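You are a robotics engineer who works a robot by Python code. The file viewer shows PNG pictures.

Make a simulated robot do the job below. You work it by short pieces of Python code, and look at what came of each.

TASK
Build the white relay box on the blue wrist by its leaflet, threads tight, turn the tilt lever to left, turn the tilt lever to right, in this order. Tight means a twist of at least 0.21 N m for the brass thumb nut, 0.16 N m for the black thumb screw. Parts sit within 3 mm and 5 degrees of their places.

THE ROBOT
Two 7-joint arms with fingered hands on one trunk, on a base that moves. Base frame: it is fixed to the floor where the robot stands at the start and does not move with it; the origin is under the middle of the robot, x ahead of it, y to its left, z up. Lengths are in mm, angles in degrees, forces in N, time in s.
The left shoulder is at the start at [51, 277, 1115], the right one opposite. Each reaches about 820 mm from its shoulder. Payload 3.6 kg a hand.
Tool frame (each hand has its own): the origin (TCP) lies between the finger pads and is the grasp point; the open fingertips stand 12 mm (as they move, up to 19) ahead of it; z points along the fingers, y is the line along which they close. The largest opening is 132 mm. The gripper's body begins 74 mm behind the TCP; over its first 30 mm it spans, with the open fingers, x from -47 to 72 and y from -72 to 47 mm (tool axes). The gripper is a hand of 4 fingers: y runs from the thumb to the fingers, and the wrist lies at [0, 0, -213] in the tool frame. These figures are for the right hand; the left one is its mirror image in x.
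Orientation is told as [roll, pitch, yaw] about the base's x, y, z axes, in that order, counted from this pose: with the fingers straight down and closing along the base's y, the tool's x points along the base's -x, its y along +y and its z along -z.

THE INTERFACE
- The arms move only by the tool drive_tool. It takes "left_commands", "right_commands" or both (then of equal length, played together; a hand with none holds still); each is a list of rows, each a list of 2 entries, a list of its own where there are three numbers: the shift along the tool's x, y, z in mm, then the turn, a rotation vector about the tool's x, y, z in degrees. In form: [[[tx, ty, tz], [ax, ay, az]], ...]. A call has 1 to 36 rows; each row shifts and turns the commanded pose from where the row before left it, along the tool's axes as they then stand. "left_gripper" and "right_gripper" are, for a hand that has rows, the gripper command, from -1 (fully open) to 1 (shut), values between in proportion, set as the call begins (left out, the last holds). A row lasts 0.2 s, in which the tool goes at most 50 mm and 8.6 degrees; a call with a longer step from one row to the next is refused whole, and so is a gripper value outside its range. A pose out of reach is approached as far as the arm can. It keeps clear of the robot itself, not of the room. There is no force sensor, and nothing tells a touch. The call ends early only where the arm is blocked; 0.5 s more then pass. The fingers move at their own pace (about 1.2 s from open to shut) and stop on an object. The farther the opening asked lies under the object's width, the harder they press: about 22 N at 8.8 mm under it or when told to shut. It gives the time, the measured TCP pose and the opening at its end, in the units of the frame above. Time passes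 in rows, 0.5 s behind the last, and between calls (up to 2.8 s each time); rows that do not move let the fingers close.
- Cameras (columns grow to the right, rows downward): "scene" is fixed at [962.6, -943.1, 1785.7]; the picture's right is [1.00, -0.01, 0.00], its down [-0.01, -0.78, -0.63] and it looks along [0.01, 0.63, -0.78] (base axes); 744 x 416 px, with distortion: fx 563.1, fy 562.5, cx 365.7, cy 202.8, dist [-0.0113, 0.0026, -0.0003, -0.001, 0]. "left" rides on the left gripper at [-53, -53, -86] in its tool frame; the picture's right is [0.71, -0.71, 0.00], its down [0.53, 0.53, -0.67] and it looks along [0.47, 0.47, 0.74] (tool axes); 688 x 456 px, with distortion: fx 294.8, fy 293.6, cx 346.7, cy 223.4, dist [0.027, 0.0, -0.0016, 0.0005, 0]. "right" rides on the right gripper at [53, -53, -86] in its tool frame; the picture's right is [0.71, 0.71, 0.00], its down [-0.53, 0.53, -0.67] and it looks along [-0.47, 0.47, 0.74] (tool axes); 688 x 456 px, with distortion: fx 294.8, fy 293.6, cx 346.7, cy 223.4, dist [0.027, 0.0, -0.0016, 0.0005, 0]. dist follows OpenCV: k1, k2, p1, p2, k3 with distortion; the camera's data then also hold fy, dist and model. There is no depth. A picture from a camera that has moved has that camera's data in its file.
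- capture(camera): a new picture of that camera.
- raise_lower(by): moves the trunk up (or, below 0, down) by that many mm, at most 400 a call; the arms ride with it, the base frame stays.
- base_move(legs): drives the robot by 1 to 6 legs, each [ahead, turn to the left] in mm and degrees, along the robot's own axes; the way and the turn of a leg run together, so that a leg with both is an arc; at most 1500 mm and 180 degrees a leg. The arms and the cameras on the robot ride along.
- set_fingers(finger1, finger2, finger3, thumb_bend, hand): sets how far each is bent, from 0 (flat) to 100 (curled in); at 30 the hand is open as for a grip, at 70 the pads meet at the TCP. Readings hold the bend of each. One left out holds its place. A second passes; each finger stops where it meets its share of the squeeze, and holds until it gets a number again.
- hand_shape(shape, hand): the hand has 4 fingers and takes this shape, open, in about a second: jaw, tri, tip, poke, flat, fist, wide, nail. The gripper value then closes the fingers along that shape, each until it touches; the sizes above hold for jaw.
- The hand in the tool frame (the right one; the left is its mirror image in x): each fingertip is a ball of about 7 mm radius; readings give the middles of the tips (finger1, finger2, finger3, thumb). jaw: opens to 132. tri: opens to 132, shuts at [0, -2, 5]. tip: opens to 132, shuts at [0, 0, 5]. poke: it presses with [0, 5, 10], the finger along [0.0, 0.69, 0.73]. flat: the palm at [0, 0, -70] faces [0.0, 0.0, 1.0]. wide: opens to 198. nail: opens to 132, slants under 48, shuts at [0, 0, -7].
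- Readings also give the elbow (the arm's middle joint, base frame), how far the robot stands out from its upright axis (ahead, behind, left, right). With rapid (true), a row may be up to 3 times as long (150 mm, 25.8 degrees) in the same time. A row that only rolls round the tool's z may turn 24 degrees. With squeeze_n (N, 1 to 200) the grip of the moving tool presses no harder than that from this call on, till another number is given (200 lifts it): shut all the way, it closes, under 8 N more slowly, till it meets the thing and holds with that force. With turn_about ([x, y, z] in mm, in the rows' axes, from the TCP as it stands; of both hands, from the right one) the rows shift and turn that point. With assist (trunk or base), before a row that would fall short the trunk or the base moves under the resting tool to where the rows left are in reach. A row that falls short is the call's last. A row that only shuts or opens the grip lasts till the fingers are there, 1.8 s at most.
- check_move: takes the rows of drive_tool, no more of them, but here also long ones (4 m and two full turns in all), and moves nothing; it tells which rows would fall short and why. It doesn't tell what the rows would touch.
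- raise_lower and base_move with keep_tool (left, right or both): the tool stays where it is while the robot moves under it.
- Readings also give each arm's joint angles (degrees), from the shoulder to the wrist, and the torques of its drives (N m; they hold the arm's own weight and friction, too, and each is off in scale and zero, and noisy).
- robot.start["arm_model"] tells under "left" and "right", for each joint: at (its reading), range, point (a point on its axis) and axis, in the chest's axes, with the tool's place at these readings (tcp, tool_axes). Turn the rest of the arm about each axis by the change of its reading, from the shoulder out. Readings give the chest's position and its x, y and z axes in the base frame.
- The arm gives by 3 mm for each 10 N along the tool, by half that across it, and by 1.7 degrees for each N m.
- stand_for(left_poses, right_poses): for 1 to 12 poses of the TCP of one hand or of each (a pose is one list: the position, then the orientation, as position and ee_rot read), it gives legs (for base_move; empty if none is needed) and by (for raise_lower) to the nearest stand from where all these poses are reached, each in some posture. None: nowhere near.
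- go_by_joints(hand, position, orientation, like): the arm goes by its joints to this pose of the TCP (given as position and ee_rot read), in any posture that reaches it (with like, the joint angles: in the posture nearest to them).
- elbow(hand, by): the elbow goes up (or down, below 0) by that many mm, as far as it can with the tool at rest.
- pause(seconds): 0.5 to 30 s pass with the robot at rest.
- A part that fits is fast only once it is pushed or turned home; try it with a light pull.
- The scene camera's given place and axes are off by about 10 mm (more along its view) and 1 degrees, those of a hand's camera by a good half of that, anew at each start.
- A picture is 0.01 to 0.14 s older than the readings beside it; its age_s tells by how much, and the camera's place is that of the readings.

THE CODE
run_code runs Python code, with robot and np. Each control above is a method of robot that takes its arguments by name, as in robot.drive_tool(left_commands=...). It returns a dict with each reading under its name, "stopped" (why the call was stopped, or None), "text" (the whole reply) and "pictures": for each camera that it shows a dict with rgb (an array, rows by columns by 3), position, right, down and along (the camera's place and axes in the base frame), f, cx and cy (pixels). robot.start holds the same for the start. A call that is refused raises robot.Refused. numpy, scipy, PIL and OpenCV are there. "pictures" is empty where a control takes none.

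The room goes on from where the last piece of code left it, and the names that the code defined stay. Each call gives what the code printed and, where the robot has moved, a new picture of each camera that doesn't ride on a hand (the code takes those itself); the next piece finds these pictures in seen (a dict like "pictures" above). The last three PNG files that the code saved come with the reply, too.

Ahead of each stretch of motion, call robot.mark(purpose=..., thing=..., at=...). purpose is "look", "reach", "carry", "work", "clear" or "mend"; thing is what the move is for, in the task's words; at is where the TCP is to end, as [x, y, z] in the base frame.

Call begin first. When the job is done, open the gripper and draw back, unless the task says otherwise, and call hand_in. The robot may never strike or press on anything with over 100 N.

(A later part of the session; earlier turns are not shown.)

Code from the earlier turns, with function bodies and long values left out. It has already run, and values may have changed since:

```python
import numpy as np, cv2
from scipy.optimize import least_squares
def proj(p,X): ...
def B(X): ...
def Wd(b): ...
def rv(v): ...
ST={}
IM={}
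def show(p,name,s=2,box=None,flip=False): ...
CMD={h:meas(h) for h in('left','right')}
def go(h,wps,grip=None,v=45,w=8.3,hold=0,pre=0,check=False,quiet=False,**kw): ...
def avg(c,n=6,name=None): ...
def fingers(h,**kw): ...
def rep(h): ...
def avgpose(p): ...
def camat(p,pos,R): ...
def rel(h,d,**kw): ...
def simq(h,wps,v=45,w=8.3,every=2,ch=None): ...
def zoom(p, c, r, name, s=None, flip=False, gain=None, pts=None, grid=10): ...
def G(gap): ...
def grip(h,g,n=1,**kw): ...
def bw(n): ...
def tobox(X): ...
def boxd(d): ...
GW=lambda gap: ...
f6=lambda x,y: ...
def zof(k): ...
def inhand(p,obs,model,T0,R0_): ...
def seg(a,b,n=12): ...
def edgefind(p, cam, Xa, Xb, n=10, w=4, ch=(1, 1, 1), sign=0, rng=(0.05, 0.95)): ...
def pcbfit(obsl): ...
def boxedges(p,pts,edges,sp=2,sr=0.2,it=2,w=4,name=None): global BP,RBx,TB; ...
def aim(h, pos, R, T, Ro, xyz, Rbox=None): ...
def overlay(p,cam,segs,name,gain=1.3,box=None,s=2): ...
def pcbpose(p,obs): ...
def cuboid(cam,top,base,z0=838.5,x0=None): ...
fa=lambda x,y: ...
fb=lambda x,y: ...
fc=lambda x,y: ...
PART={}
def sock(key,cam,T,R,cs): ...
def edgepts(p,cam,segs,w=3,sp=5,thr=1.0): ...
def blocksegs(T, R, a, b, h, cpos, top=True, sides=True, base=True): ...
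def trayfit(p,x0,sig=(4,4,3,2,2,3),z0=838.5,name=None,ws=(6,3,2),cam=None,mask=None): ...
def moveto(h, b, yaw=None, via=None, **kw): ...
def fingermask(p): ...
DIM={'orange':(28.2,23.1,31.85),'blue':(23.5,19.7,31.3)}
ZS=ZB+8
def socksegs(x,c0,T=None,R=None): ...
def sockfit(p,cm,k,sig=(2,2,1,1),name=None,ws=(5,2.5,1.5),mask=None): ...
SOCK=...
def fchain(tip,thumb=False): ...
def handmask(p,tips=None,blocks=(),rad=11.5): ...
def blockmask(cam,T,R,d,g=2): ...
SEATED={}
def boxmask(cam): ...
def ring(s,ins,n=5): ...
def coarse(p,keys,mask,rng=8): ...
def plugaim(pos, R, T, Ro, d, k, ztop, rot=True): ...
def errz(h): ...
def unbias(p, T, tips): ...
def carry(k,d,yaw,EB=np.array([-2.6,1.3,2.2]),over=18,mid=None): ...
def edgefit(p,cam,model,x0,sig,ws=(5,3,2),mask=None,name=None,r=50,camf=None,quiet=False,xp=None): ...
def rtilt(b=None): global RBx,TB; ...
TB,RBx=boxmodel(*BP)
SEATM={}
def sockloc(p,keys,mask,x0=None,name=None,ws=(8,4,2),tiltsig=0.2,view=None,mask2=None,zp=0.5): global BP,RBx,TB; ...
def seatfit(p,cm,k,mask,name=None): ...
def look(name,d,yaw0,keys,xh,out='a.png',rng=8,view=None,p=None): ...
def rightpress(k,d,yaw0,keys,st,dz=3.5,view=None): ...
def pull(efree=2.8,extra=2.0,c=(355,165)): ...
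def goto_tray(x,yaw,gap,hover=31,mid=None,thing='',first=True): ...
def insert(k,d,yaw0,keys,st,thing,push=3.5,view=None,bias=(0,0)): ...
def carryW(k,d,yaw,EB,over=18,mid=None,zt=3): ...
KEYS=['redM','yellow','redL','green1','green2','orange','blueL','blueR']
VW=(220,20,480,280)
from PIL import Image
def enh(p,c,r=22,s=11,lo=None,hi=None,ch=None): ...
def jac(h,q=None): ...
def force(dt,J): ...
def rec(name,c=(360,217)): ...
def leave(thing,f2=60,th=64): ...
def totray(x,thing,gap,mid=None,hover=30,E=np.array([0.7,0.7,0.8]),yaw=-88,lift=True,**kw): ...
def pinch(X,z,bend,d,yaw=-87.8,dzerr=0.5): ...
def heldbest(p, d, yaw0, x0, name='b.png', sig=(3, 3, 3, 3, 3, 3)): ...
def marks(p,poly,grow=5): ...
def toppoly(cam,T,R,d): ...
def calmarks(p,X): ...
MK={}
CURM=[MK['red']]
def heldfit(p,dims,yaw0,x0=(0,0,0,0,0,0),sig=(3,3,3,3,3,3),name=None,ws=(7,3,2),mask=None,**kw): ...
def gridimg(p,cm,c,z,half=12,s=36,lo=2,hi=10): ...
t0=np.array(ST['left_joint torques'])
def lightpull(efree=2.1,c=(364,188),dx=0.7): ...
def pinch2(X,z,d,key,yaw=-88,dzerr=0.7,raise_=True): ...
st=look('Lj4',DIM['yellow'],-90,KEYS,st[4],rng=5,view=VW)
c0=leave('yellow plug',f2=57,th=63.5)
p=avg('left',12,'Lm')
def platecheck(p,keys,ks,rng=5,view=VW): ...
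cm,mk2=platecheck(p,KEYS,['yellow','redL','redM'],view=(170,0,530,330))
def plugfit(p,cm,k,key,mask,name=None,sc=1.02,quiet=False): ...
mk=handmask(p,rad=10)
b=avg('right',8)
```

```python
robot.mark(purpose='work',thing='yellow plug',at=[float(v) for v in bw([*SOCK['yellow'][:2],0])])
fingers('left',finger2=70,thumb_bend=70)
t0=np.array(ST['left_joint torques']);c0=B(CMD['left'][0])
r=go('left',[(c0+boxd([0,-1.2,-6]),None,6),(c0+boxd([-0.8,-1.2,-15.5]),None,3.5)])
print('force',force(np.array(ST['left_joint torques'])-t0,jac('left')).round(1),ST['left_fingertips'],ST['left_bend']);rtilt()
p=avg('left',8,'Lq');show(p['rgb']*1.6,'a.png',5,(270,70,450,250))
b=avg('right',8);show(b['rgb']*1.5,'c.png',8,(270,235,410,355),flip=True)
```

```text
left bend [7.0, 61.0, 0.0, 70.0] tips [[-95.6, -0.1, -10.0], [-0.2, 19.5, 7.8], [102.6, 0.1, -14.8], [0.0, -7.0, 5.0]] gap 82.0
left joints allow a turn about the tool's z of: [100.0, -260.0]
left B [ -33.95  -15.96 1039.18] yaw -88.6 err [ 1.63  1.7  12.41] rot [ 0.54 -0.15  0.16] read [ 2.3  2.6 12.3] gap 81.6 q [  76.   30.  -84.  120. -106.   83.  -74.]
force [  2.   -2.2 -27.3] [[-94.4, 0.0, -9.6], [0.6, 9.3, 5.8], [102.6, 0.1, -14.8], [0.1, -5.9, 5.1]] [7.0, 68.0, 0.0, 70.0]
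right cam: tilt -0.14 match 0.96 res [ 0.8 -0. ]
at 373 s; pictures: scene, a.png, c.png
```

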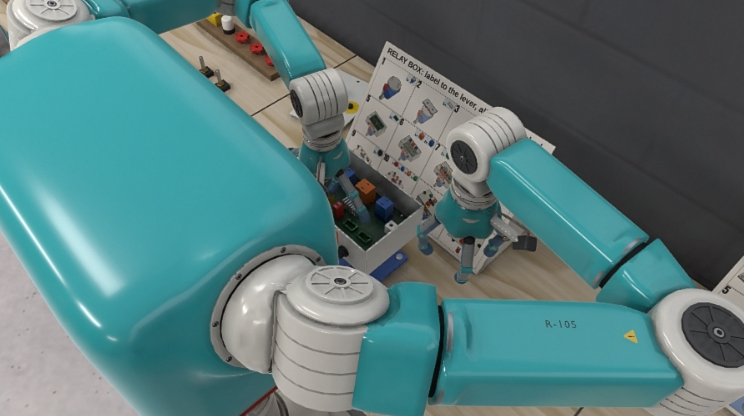

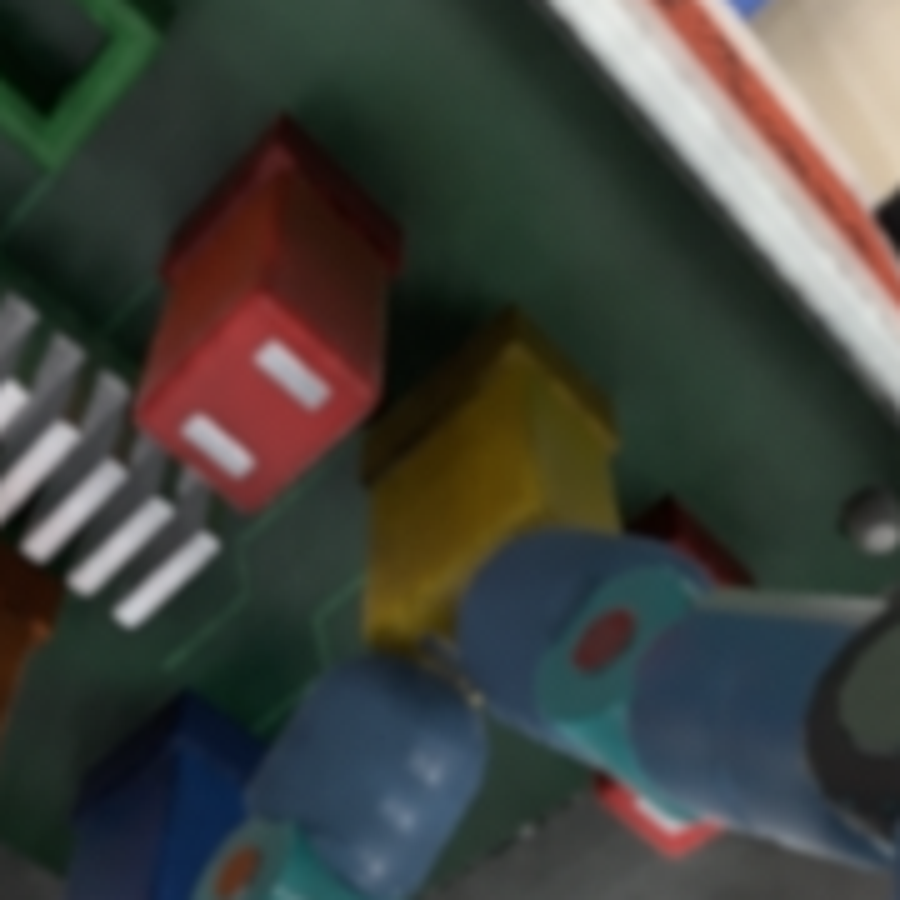

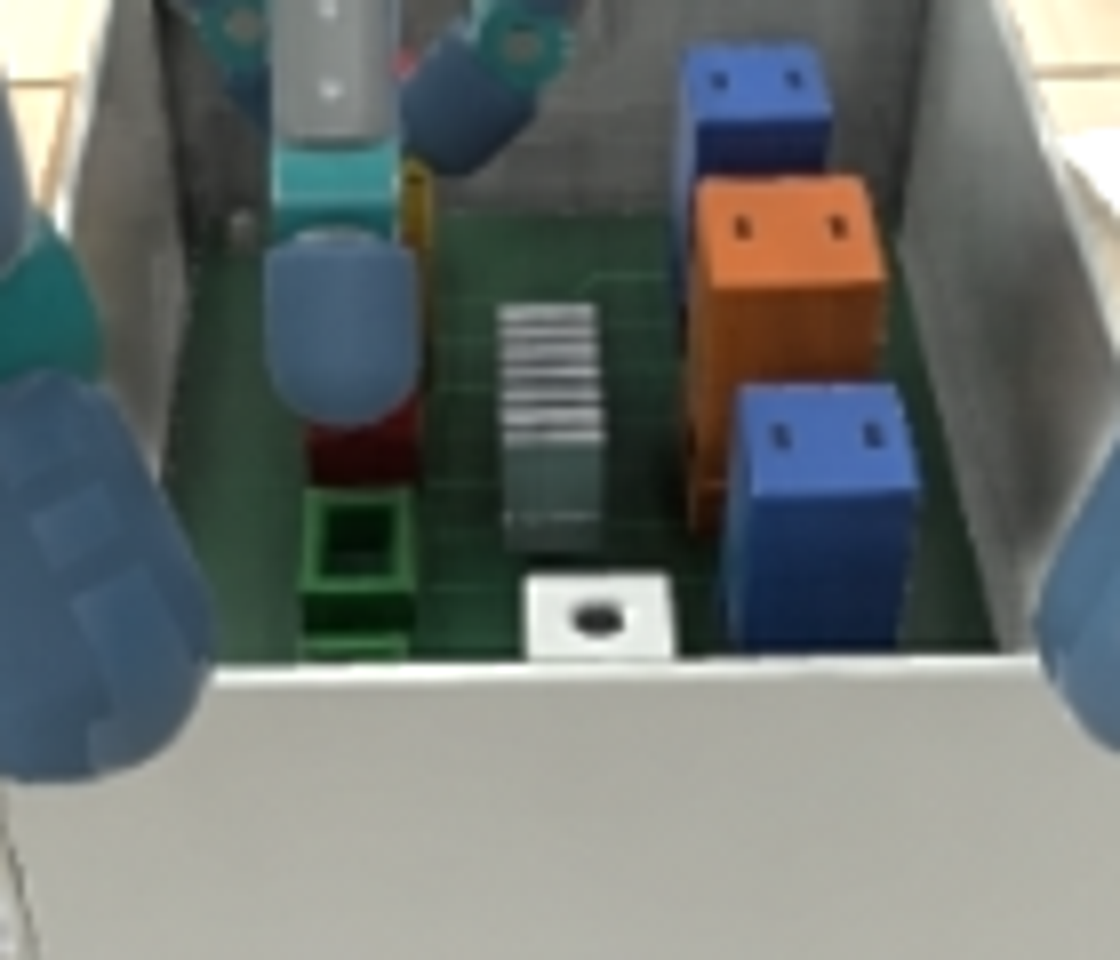

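```python
c0=B(CMD['left'][0]);robot.mark(purpose='clear',thing='yellow plug',at=[float(v) for v in CMD['left'][0]+[0,0,45]])
x=PART['green1'];t=np.array([x[0]-0.5,x[1]-0.5,891.5])
go('left',[(c0+boxd([0.8,0.5,14]),None,14),(c0+boxd([-4,4,46]),None,34)],grip=G(30))
rtilt();p=avg('left',8,'Lm')
cm,mk2=platecheck(p,KEYS,['yellow','redL','redM'],view=(170,0,530,330));mk=handmask(p,rad=10)
plugfit(p,cm,'yellow','yellow',mk,'b.png');plugfit(p,cm,'redM','red',mk);plugfit(p,cm,'redL','red',mk)
W_=[((-130,0,1086),-88),((-232,16,1066),-88),((-330,-15,985),-88),(t+[2,3,30],-88,42),(t,-88,30)]
simq('left',W_)
```

```text
left joints allow a turn about the tool's z of: [100.0, -250.0]
left B [ -39.33  -12.85 1074.67] yaw -88.6 err [0.48 0.96 1.91] rot [ 0.16 -0.    0.11] read [0.8 1.6 1.9] gap 29.1 q [  79.   32.  -80.  122. -100.   85.  -74.]
right cam: tilt -0.18 match 0.96 res [ 0.3 -0. ]
coarse [ 1.34 -1.41  0.02 -0.  ]
fit [-1.18 -0.05  1.5  -0.26  0.04 -0.28  0.05] n 86 inl 86 rms 0.39
tilt -0.13 hand shift [-0.75 -0.91  1.5 ] hand in box [-39.89 -25.94  39.36]
yellow dx dy dz lean [ 0.02  0.02  3.32 -0.07  1.18 -0.09] top [-34.07 -30.75 -10.69] n 28 marks [ 0.2  -0.08 -0.06  0.26]
b.png px = (311,88) + xy/8
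redM dx dy dz lean [ 0.02 -0.    1.02 -0.73  0.32 -0.44] top [ -6.32 -30.53 -12.88] n 14 marks [ 0.21 -0.02  0.03 -0.08]
redL dx dy dz lean [ -0.1   -0.13 -10.7   -5.95  -8.4   -8.  ] top [-67.23 -27.49 -25.07] n 6 marks [ 0.73 -4.52 -1.44  4.77]
1 [ -70.   -9. 1077.] [  78.   38.  -80.  125. -100.   84.  -76.] 0.0 [-357.   23. 1323.] 364
3 [-130.    0. 1086.] [ 76.  50. -79. 130. -99.  83. -83.] 0.0 [-417.   -3. 1338.] 383
5 [-198.   11. 1073.] [  71.   63.  -80.  132. -100.   79.  -94.] 0.0 [-475.  -48. 1345.] 368
7 [-265.    6. 1039.] [  64.   74.  -82.  132. -105.   73. -104.] 0.0 [-518.  -99. 1345.] 355
9 [-330.  -15.  985.] [  55.   82.  -87.  130. -113.   62. -113.] 0.0 [-544. -146. 1341.] 363
11 [-362.  -45.  943.] [  48.   84.  -90.  128. -120.   55. -115.] 0.0 [-554. -170. 1333.] 389
13 [-379.  -61.  906.] [  43.   83.  -92.  124. -126.   50. -115.] 0.0 [-555. -177. 1318.] 405
at 374 s; pictures: scene, a.png, b.png
```

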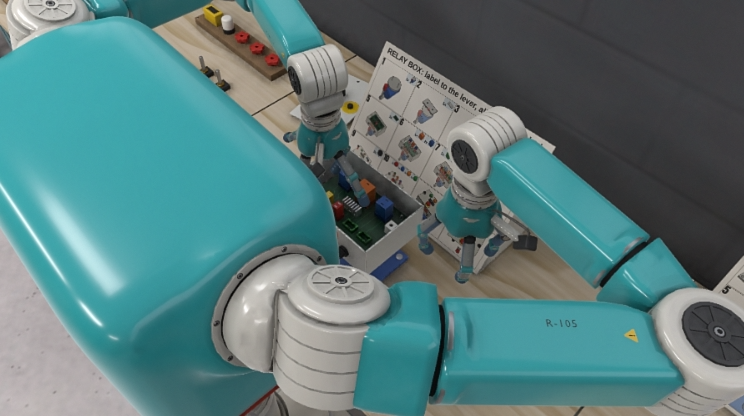

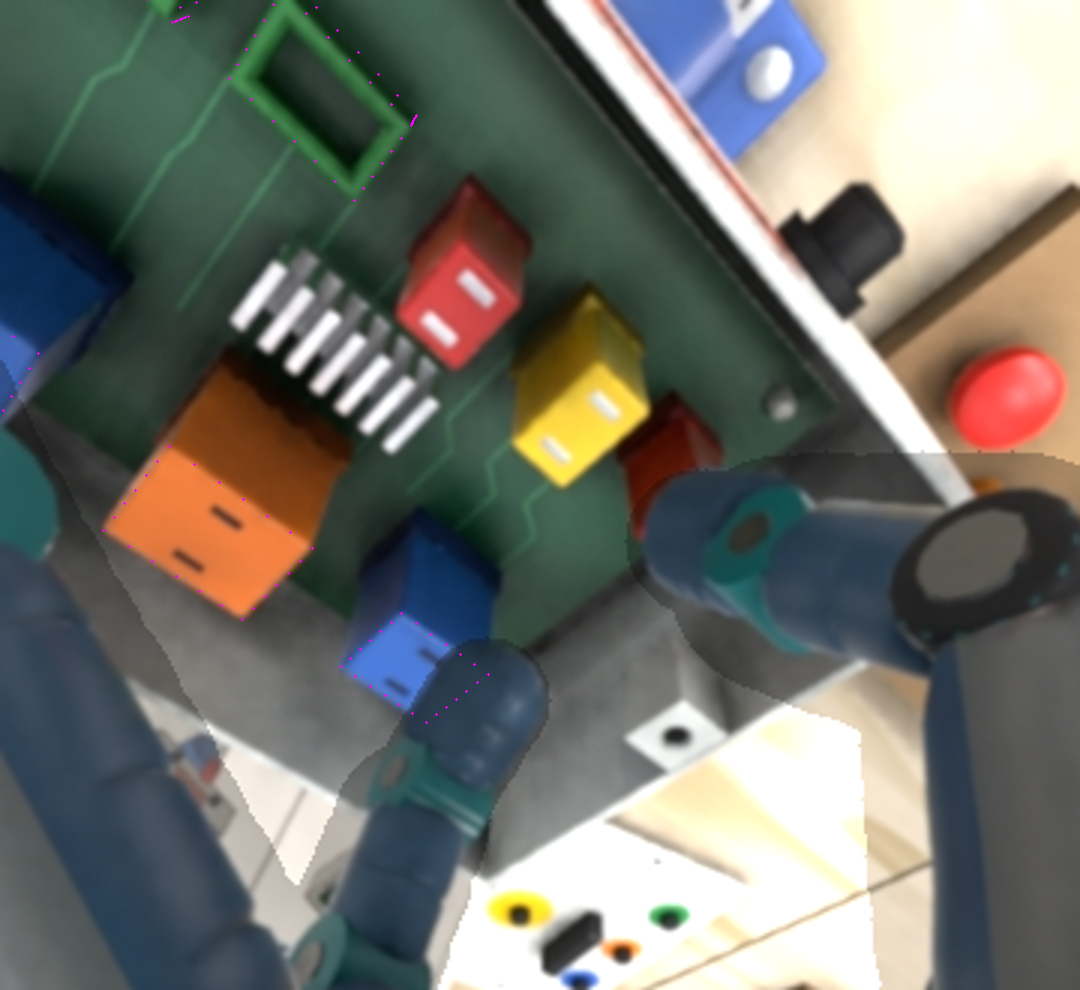

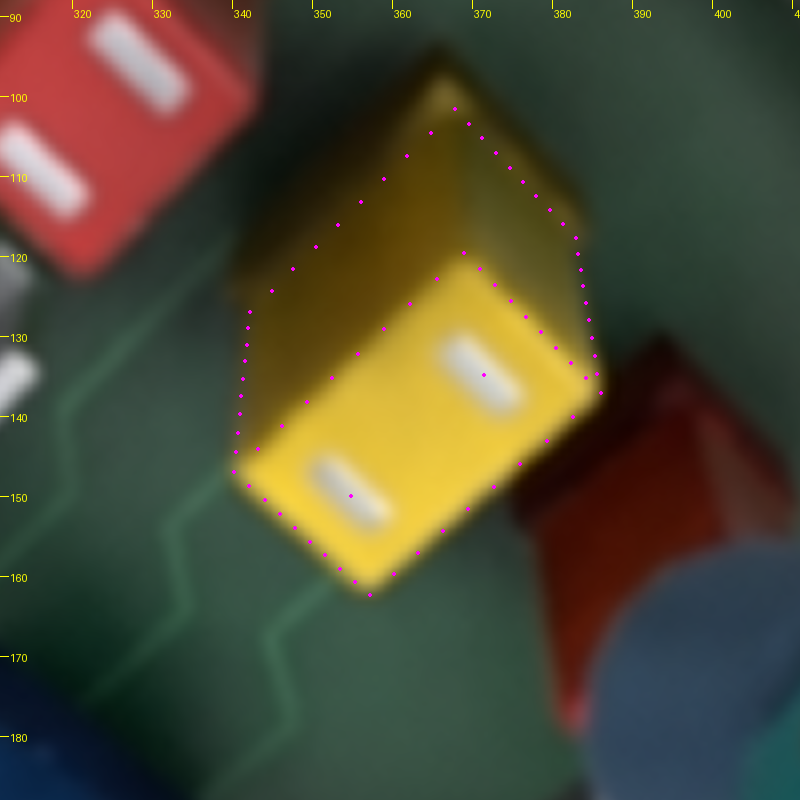

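```python
robot.mark(purpose='reach',thing='green plug',at=[float(v) for v in Wd((x[0],x[1],866))])
r=go('left',W_);p=avg('left',4,'Lt');print(ST['left_bend'],ST['left_fingertips'])
show(p['rgb']*1.3,'a.png',2)
X=trayfit(p,x,sig=(3,3,2,.4,.4,.8),name='c.png',mask=handmask(p),ws=(5,3,2))
MK['green']=calmarks(p,X)
```

```text
left joints allow a turn about the tool's z of: [90.0, -350.0]
left B [-380.9   -62.88  891.6 ] yaw -88.2 err [-0.45  0.07  0.1 ] rot [ 0.59 -0.04 -0.24] read [-0.5  0.4  0.1] gap 30.7 q [  41.   82.  -92.  122. -128.   49. -114.]
[5.0, 61.0, 5.0, 60.0] [[-96.1, 0.0, -8.7], [0.7, 21.8, 5.4], [97.0, -0.2, -10.4], [0.0, -21.3, 5.0]]
fit [-380.41  -63.66    2.79   21.17   14.19   24.85] n 40 inl 39 rms 0.27
c.png px = (311,112) + xy/8
marks [[358.7 169.1]
 [373.4 182.8]] [[ 4.98 -0.22]
 [-5.49  0.14]]
at 377 s; pictures: scene, a.png, c.png
```

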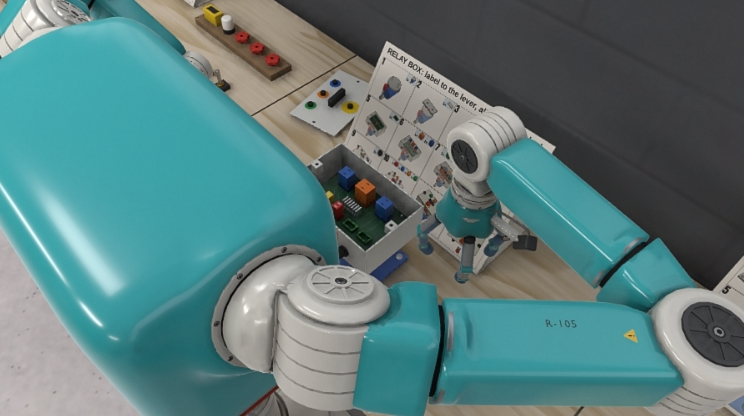

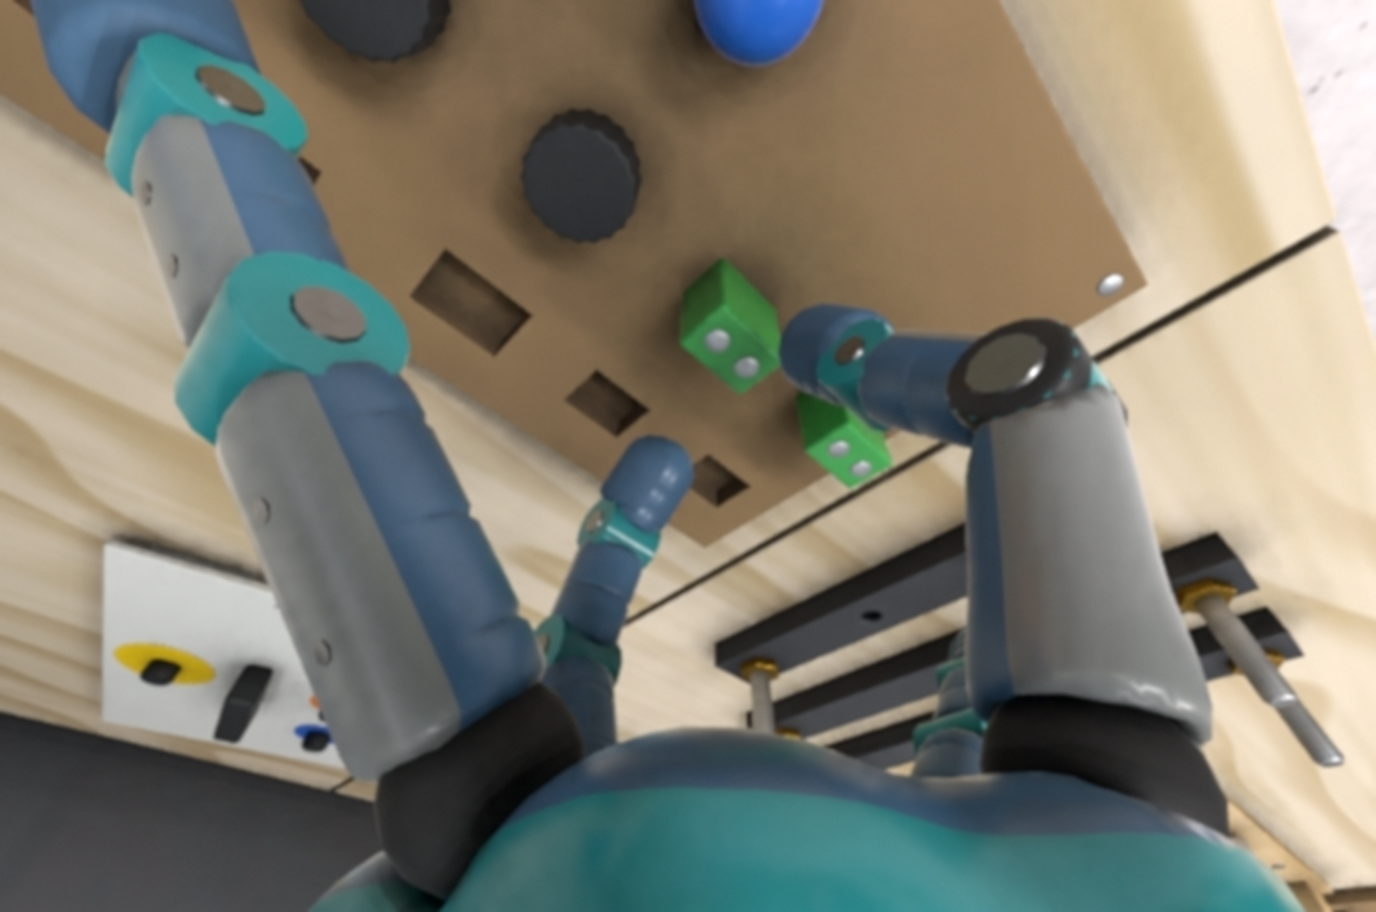

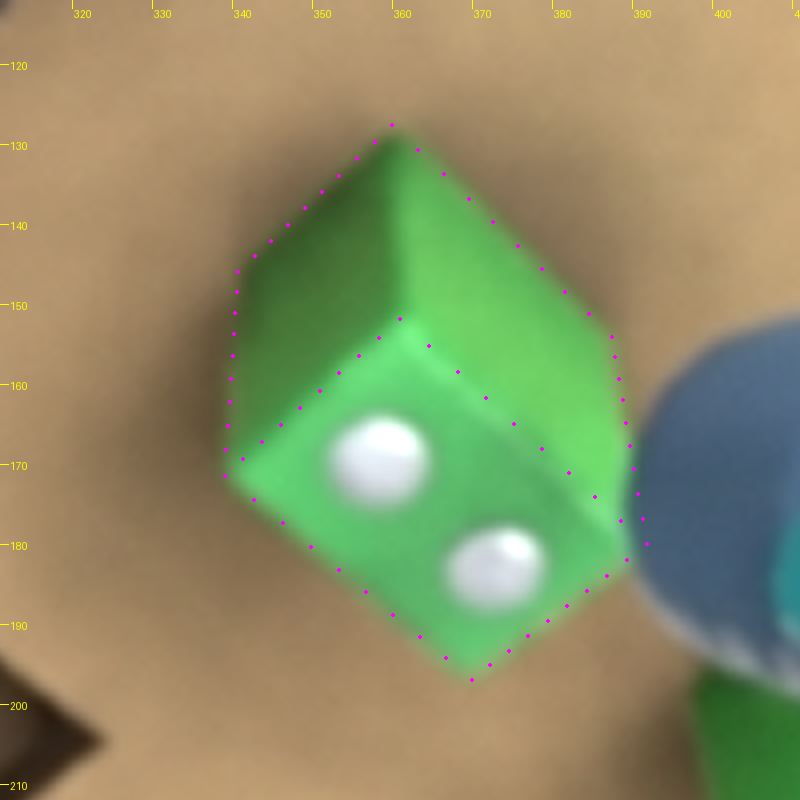

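```python
DIM['green']=(21.1,14.1,24.9)
def pinch2(X,z,d,key,yaw=-88,raise_=True,sq=14):
    CURM[0]=MK[key];dzerr=1.9-errz('left')
    r=moveto('left',(X[0]-0.3,X[1]-0.2,z-dzerr),yaw,v=14)
    grip('left',1,squeeze_n=sq)
    if raise_: fingers('left',finger1=0,finger3=0)
    rep('left');p=avg('left',4,'Lg')
    T,Ro,xh=heldfit(p,d,-90,x0=(-1,-0.5,1,0,0,0),mask=handmask(p,rad=10),name='b.png');print(unbias(p,T,ST['left_fingertips']))
    show(p['rgb']*1.3,'a.png',2);return xh
xh=pinch2(X,866.4,DIM['green'],'green',yaw=-87.6)
```

```text
left joints allow a turn about the tool's z of: [90.0, -350.0]
left B [-380.47  -62.26  866.79] yaw -87.3 err [-0.21  1.67  2.29] rot [0.38 0.09 0.08] read [-0.8  2.4  2.7] gap 30.7 q [  39.   78.  -92.  118. -129.   48. -114.]
left t 380.1 gap 11.7 [14.0, 68.0, 14.0, 66.0] [[-87.7, -0.7, -3.1], [0.1, 11.3, 4.5], [87.9, -0.3, -2.9], [0.3, -12.0, 5.5]]
left bend [4.0, 68.0, 5.0, 66.0] tips [[-97.6, 0.1, -12.0], [0.1, 11.3, 4.5], [96.5, 0.6, -9.7], [0.3, -12.0, 5.5]] gap 84.3
left B [-380.31  -62.07  866.95] yaw -87.3 err [-0.06  1.86  2.45] rot [0.4  0.08 0.08] read [-0.7  2.6  2.9] gap 84.3 q [  39.   78.  -92.  118. -129.   48. -114.]
fit [-0.75 -0.65  0.1  -1.12  0.17  0.46] n 28 inl 28 marks res [-0.25 -0.26  0.02 -0.06]
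b.png px = (298,134) + xy/6
(array([0.54, 0.4 , 2.06]), np.float64(1.021698740824593))
at 381 s; pictures: scene, b.png, a.png
```

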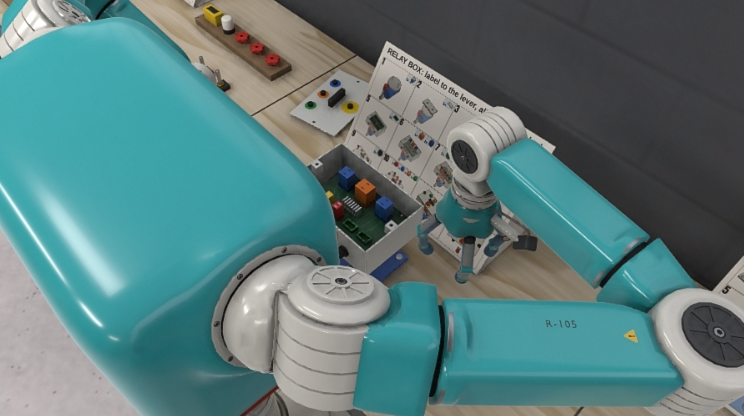

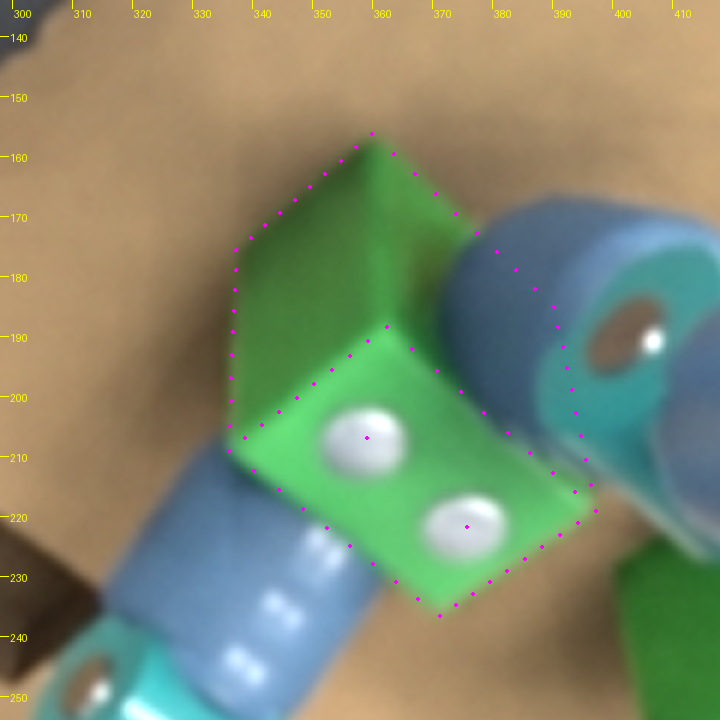

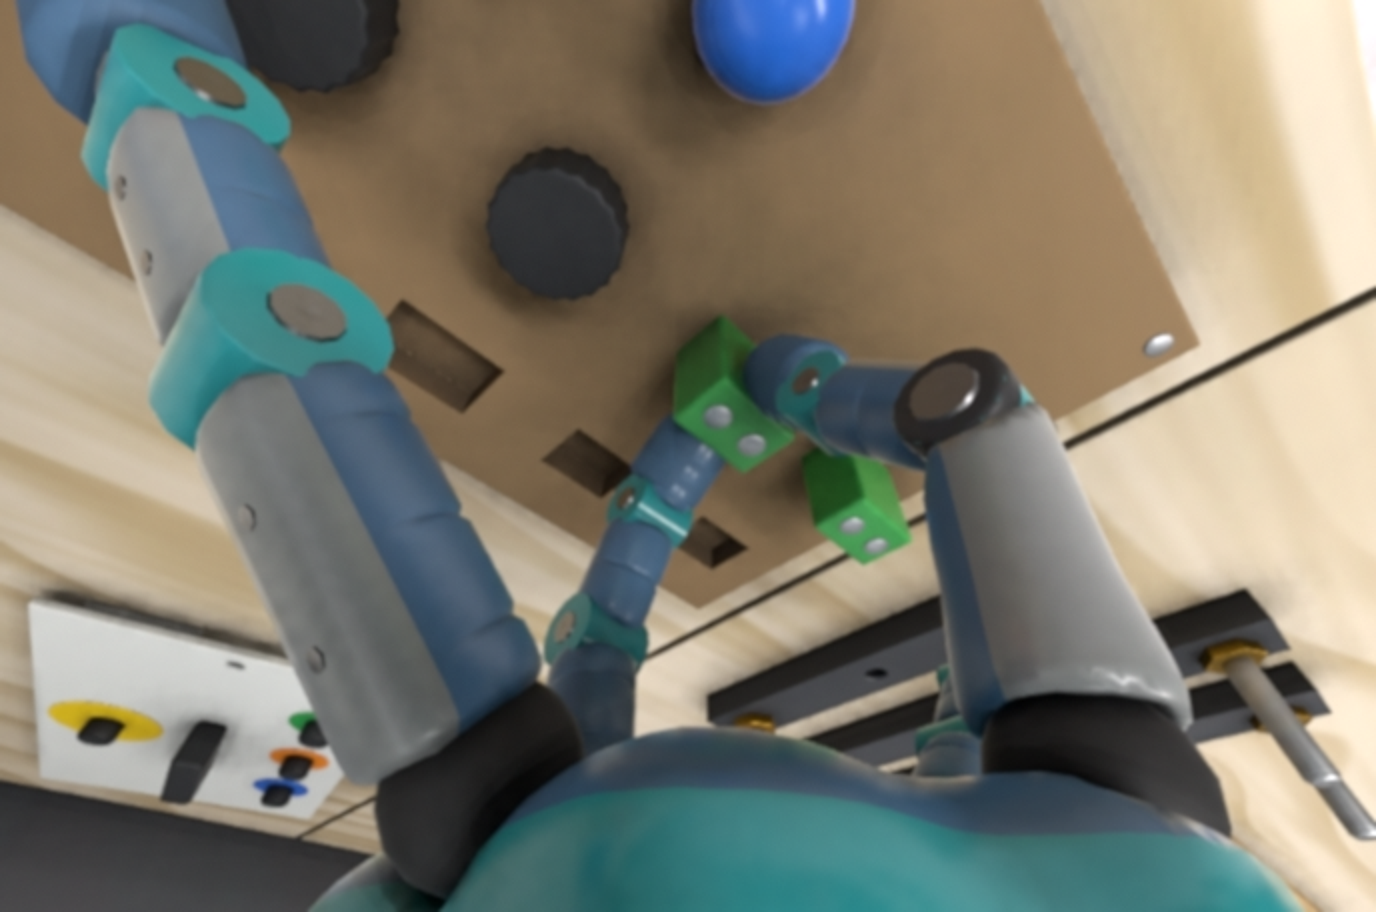

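```python
robot.mark(purpose='carry',thing='green plug',at=[float(v) for v in bw([*SOCK['green1'][:2],ZS+25+3])])
W_=carryW('green1',DIM['green'],-90,np.array([0.2,-0.6,2.0]),mid=[((-372,-55,920),-88,40),((-325,-12,990),-88),((-235,14,1064),-88)])
r=go('left',W_)
print(ST['left_bend'],ST['left_fingertips'])
rtilt();p=avg('left',4,'Lh');show(p['rgb']*1.5,'c.png',2)
for k in('redM','redL','yellow'):SEATM[k]=np.array([*SOCK[k][:2],SEATED[k][0]*1.02,SEATED[k][1]*1.02,26.6])
st=look('Lh',DIM['green'],-90,KEYS,xh,p=p,view=(170,0,530,330))
```

```text
left joints allow a turn about the tool's z of: [100.0, -250.0]
left B [  26.99  -15.1  1042.48] yaw -87.9 err [1.32 0.78 1.02] rot [0.04 0.02 0.19] read [1.3 1.3 1.2] gap 84.7 q [  79.   19.  -83.  110. -103.   83.  -72.]
[1.0, 68.0, 4.0, 66.0] [[-97.4, 0.5, -12.3], [0.1, 11.3, 4.5], [96.8, 0.3, -10.6], [0.3, -12.0, 5.5]]
right cam: tilt -0.18 match 0.88 res [ 0.3 -0. ]
fit [-0.94 -0.91 -0.45 -0.73 -1.09  0.56] n 24 inl 23 marks res [-0.29 -0.05  0.1   0.19]
b.png px = (296,130) + xy/6
held [0.67 0.4  2.  ] scale 1.027
coarse [ 1.15 -2.1   0.74 -2.01]
fit [-2.3  -0.87  1.28  0.09 -0.24  0.03  0.08] n 109 inl 108 rms 0.34
tilt -0.10 hand shift [-0.89 -2.29  1.28] hand in box [ 25.97 -31.81   6.81]
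plug tip in box [ 25.99 -30.83 -28.08] top [ 25.3  -31.4    4.81] (seated -14.5) axes [ 1.   -1.2  -0.33]
at 386 s; pictures: scene, c.png, b.png, a.png
```

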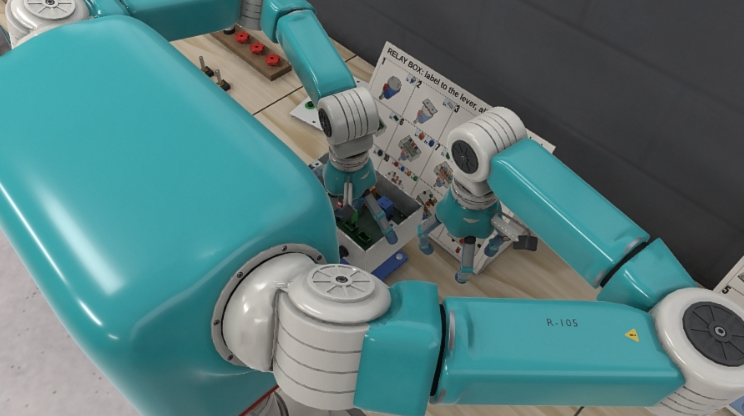

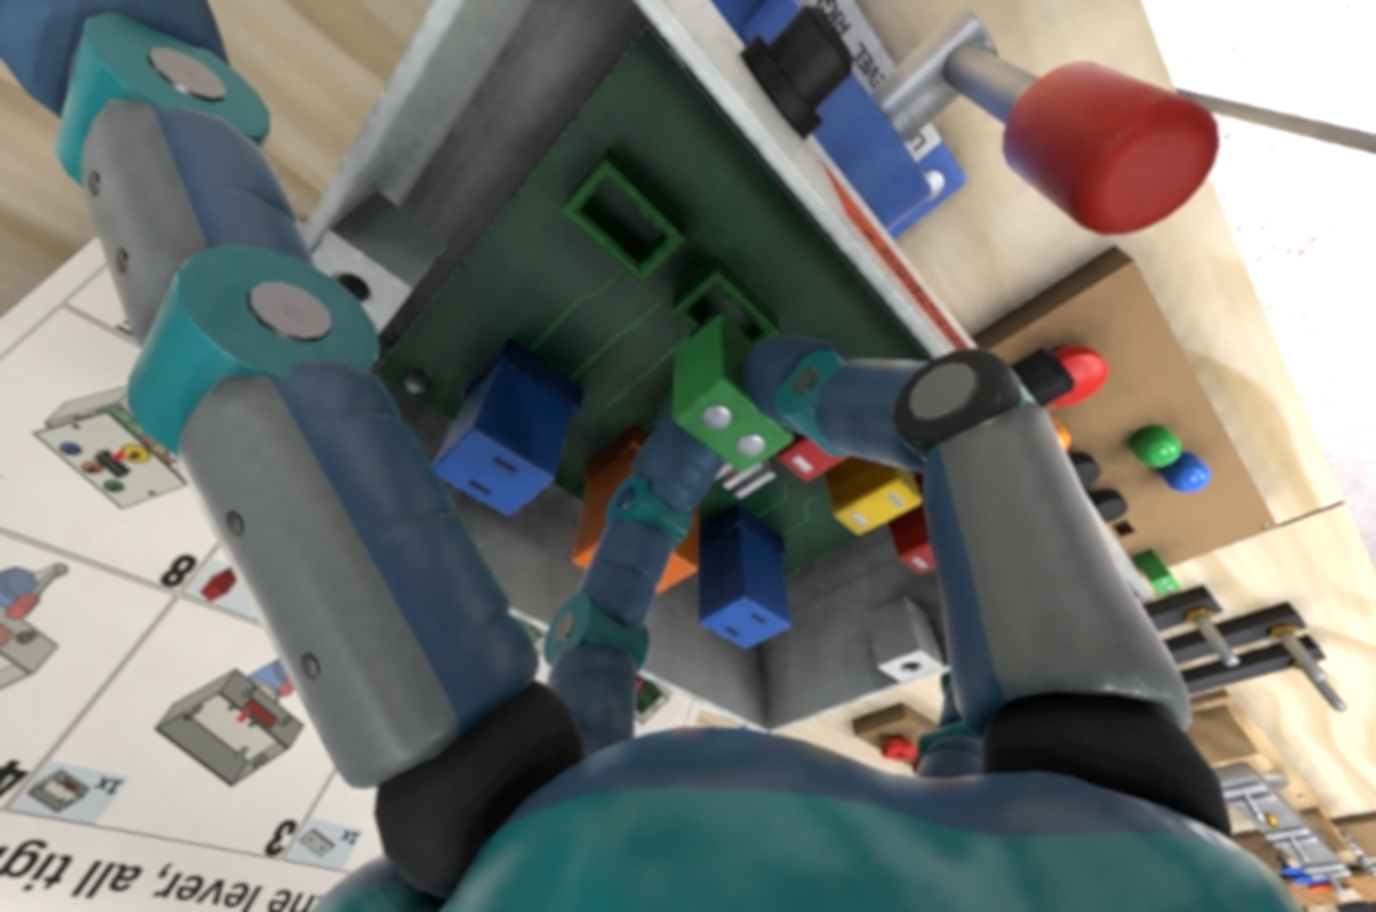

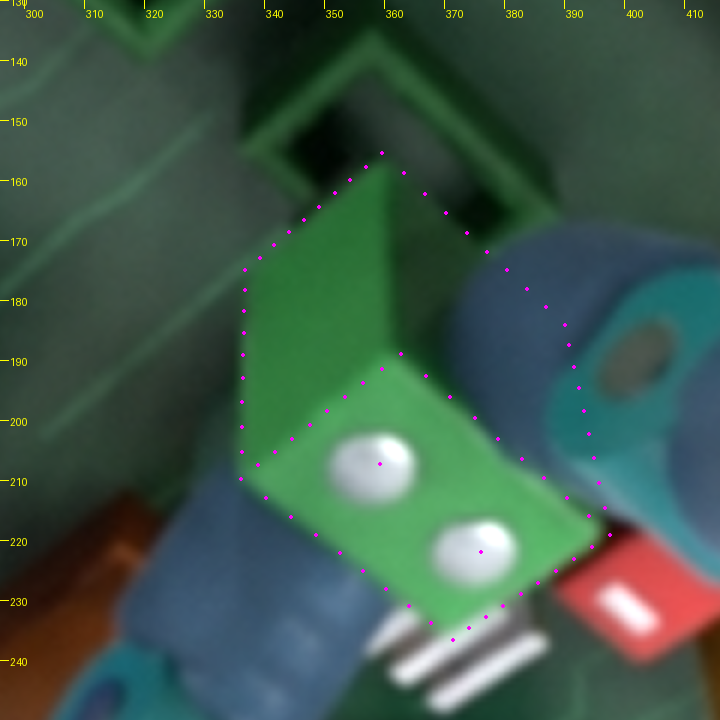

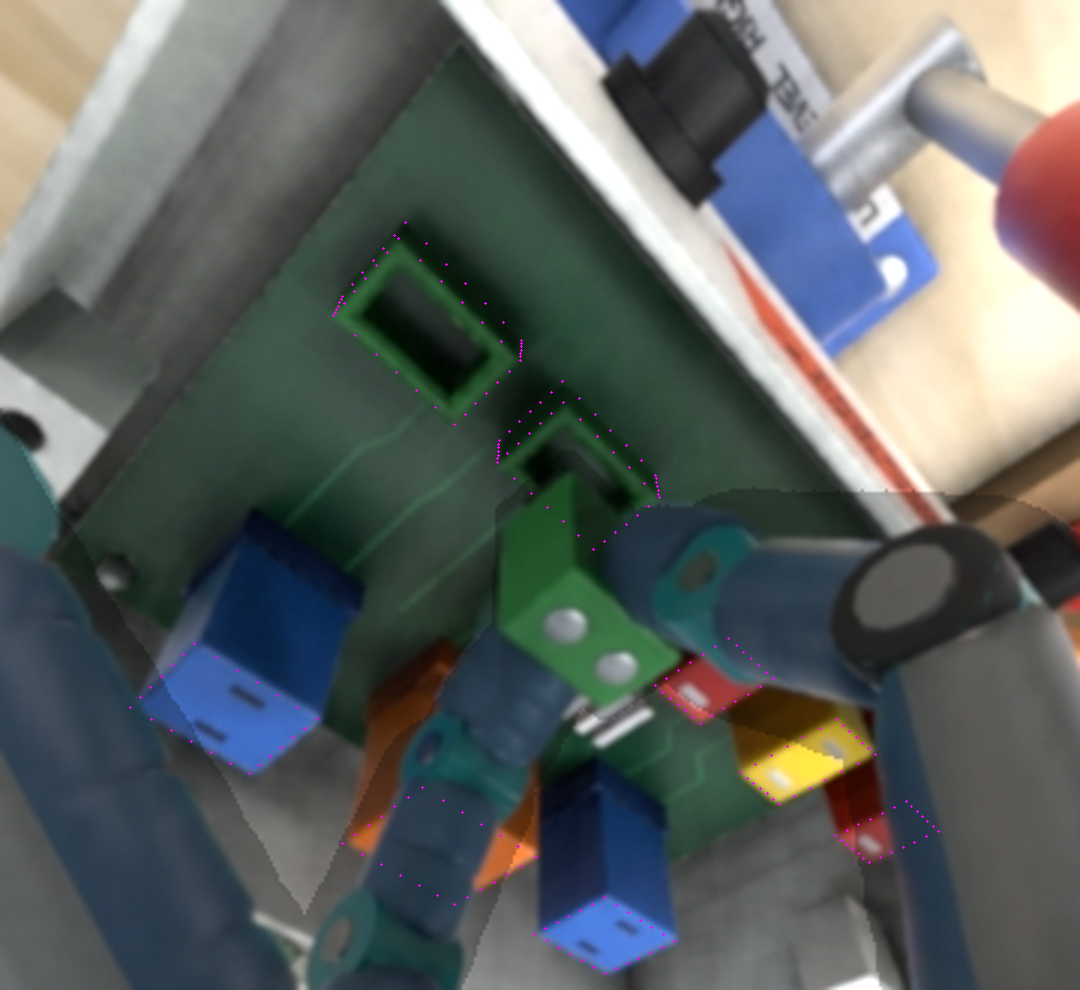

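```python
st=insert('green1',DIM['green'],-90,KEYS,st,'green plug',push=5.0,view=VW,bias=(0,0.2))
print(ST['left_fingertips'])
Image.fromarray(np.hstack([enh(IM[k],(360,165),r=28,s=9,lo=1,hi=11) for k in('Lj3','Lj')])).save('c.png')
```

```text
left joints allow a turn about the tool's z of: [100.0, -260.0]
left B [  27.3   -14.44 1034.6 ] yaw -87.8 err [1.05 0.68 1.46] rot [ 0.31 -0.05 -0.09] read [0.9 0.9 0.7] gap 84.7 q [  79.   18.  -84.  107. -103.   83.  -73.]
right cam: tilt -0.15 match 0.93 res [ 0.3 -0. ]
fit [-0.46 -0.7   0.08 -0.68 -1.9   1.18] n 24 inl 22 marks res [-0.26 -0.01  0.1   0.23]
b.png px = (302,133) + xy/6
held [0.88 0.4  2.13] scale 1.023
coarse [ 1.25 -0.69  0.72 -2.  ]
fit [-0.86 -0.05  0.44 -0.01 -0.21 -0.03  0.08] n 106 inl 105 rms 0.36
tilt -0.07 hand shift [-0.54 -0.67  0.44] hand in box [ 26.61 -29.56  -1.89]
plug tip in box [ 26.26 -29.11 -36.9 ] top [ 25.7  -29.18  -4.01] (seated -14.5) axes [ 0.13 -0.98 -0.95]
offset [-0.21 -1.56]
left joints allow a turn about the tool's z of: [100.0, -260.0]
left B [  28.07  -16.71 1025.18] yaw -87.9 err [ 1.93 -0.33  7.53] rot [ 0.46 -0.22 -0.15] read [2.  0.2 8. ] gap 84.6 q [  78.   17.  -85.  107. -104.   82.  -73.]
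force [  1.1   1.4 -13.3]
right cam: tilt -0.13 match 0.90 res [ 0.6 -0. ]
fit [-0.89 -0.47 -1.66  1.35  0.6   0.14] n 23 inl 22 marks res [ 0.02 -0.17 -0.04  0.13]
b.png px = (298,133) + xy/6
held [0.65 0.8  0.66] scale 1.026
coarse [ 1.21  0.03  1.41 -2.  ]
fit [-0.14  0.29  0.34  0.04 -0.14  0.05  0.03] n 100 inl 100 rms 0.37
tilt -0.10 hand shift [-0.31  0.09  0.34] hand in box [ 27.63 -31.09 -11.43]
plug tip in box [ 26.12 -31.32 -44.96] top [ 26.96 -30.3  -12.08] (seated -14.5) axes [-1.78  1.46  0.1 ]
[[-97.4, 0.5, -12.3], [0.6, 11.0, 3.7], [96.8, 0.3, -10.6], [0.0, -10.9, 3.9]]
at 387 s; pictures: scene, b.png, a.png, c.png
```

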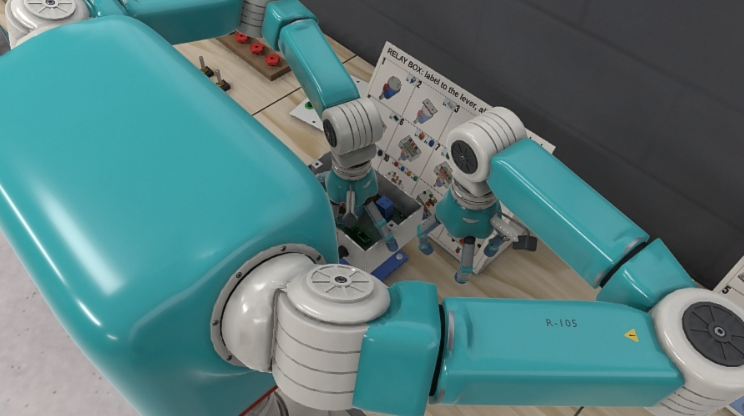

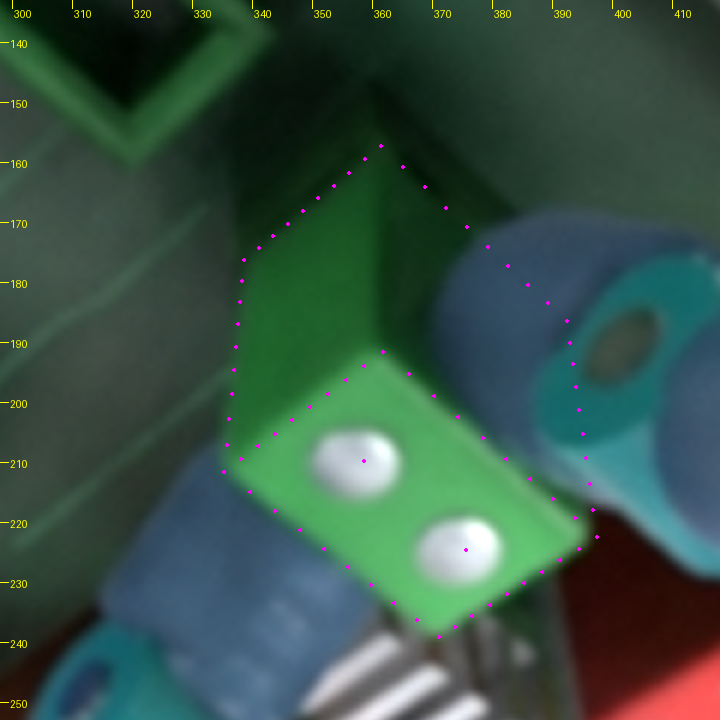

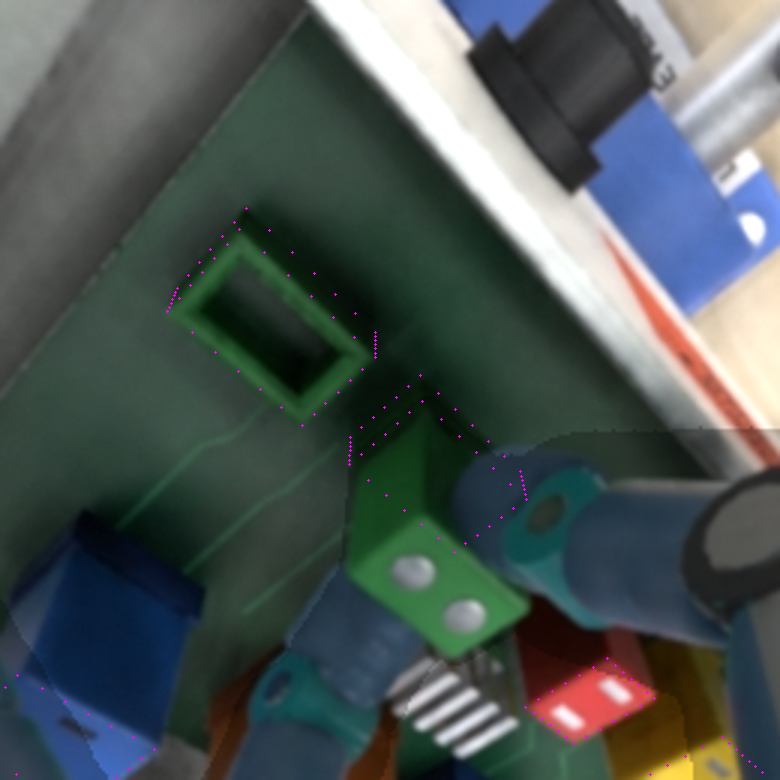

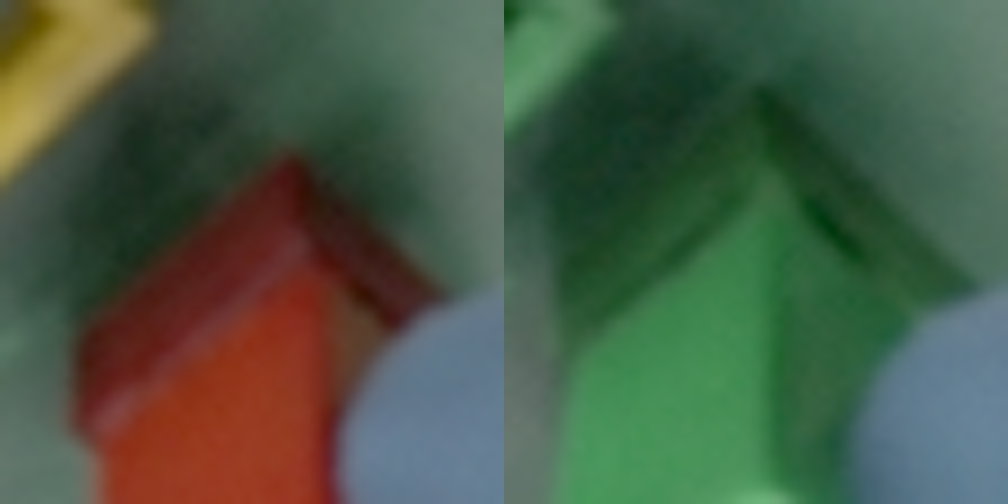

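```python
r=rel('left',boxd([-1.1,0,-2.2]),v=3)
print('force',force(np.array(ST['left_joint torques'])-t0,jac('left')).round(1),ST['left_fingertips'])
st=look('Lj4',DIM['green'],-90,KEYS,st[4],rng=5,view=VW)
pa,pb=lightpull(dx=1.0)
Image.fromarray(np.hstack([enh(IM[k],(360,165),r=26,s=9,lo=1,hi=10) for k in('Lj','Lpa','Lpb')])).save('c.png')
```

```text
left joints allow a turn about the tool's z of: [100.0, -260.0]
left B [  27.79  -15.73 1023.14] yaw -87.9 err [2.74 0.69 7.69] rot [ 0.43 -0.33 -0.19] read [3.1 0.9 7.9] gap 84.6 q [  78.   17.  -85.  107. -104.   82.  -73.]
force [  0.9   2.2 -18.8] [[-97.4, 0.5, -12.3], [0.6, 11.0, 3.7], [96.8, 0.3, -10.6], [0.0, -10.9, 3.9]]
right cam: tilt -0.11 match 0.86 res [ 0.9 -0. ]
fit [-0.12 -0.78 -1.92 -0.79 -3.31  1.53] n 22 inl 22 marks res [-0.15 -0.08  0.12  0.36]
b.png px = (300,134) + xy/6
held [1.84 0.8  0.97] scale 1.033
coarse [ 1.16 -1.41  0.02 -0.  ]
fit [-1.42 -0.09  1.08  0.04 -0.09 -0.08  0.04] n 102 inl 102 rms 0.38
tilt -0.07 hand shift [-0.89 -1.12  1.08] hand in box [ 26.7  -31.29 -12.72]
plug tip in box [ 26.31 -30.35 -46.54] top [ 24.84 -30.51 -13.68] (seated -14.5) axes [ 0.3  -2.56 -1.46]
left joints allow a turn about the tool's z of: [100.0, -260.0]
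left B [  26.39  -16.09 1025.6 ] yaw -87.8 err [0.35 0.29 0.6 ] rot [ 0.31 -0.17 -0.08] read [-0.1  0.2  0.4] gap 84.8 q [  78.   18.  -85.  107. -104.   83.  -73.]
err z 0.5 force [-1.   0.6  0.2]
at 389 s; pictures: scene, a.png, b.png, c.png
```

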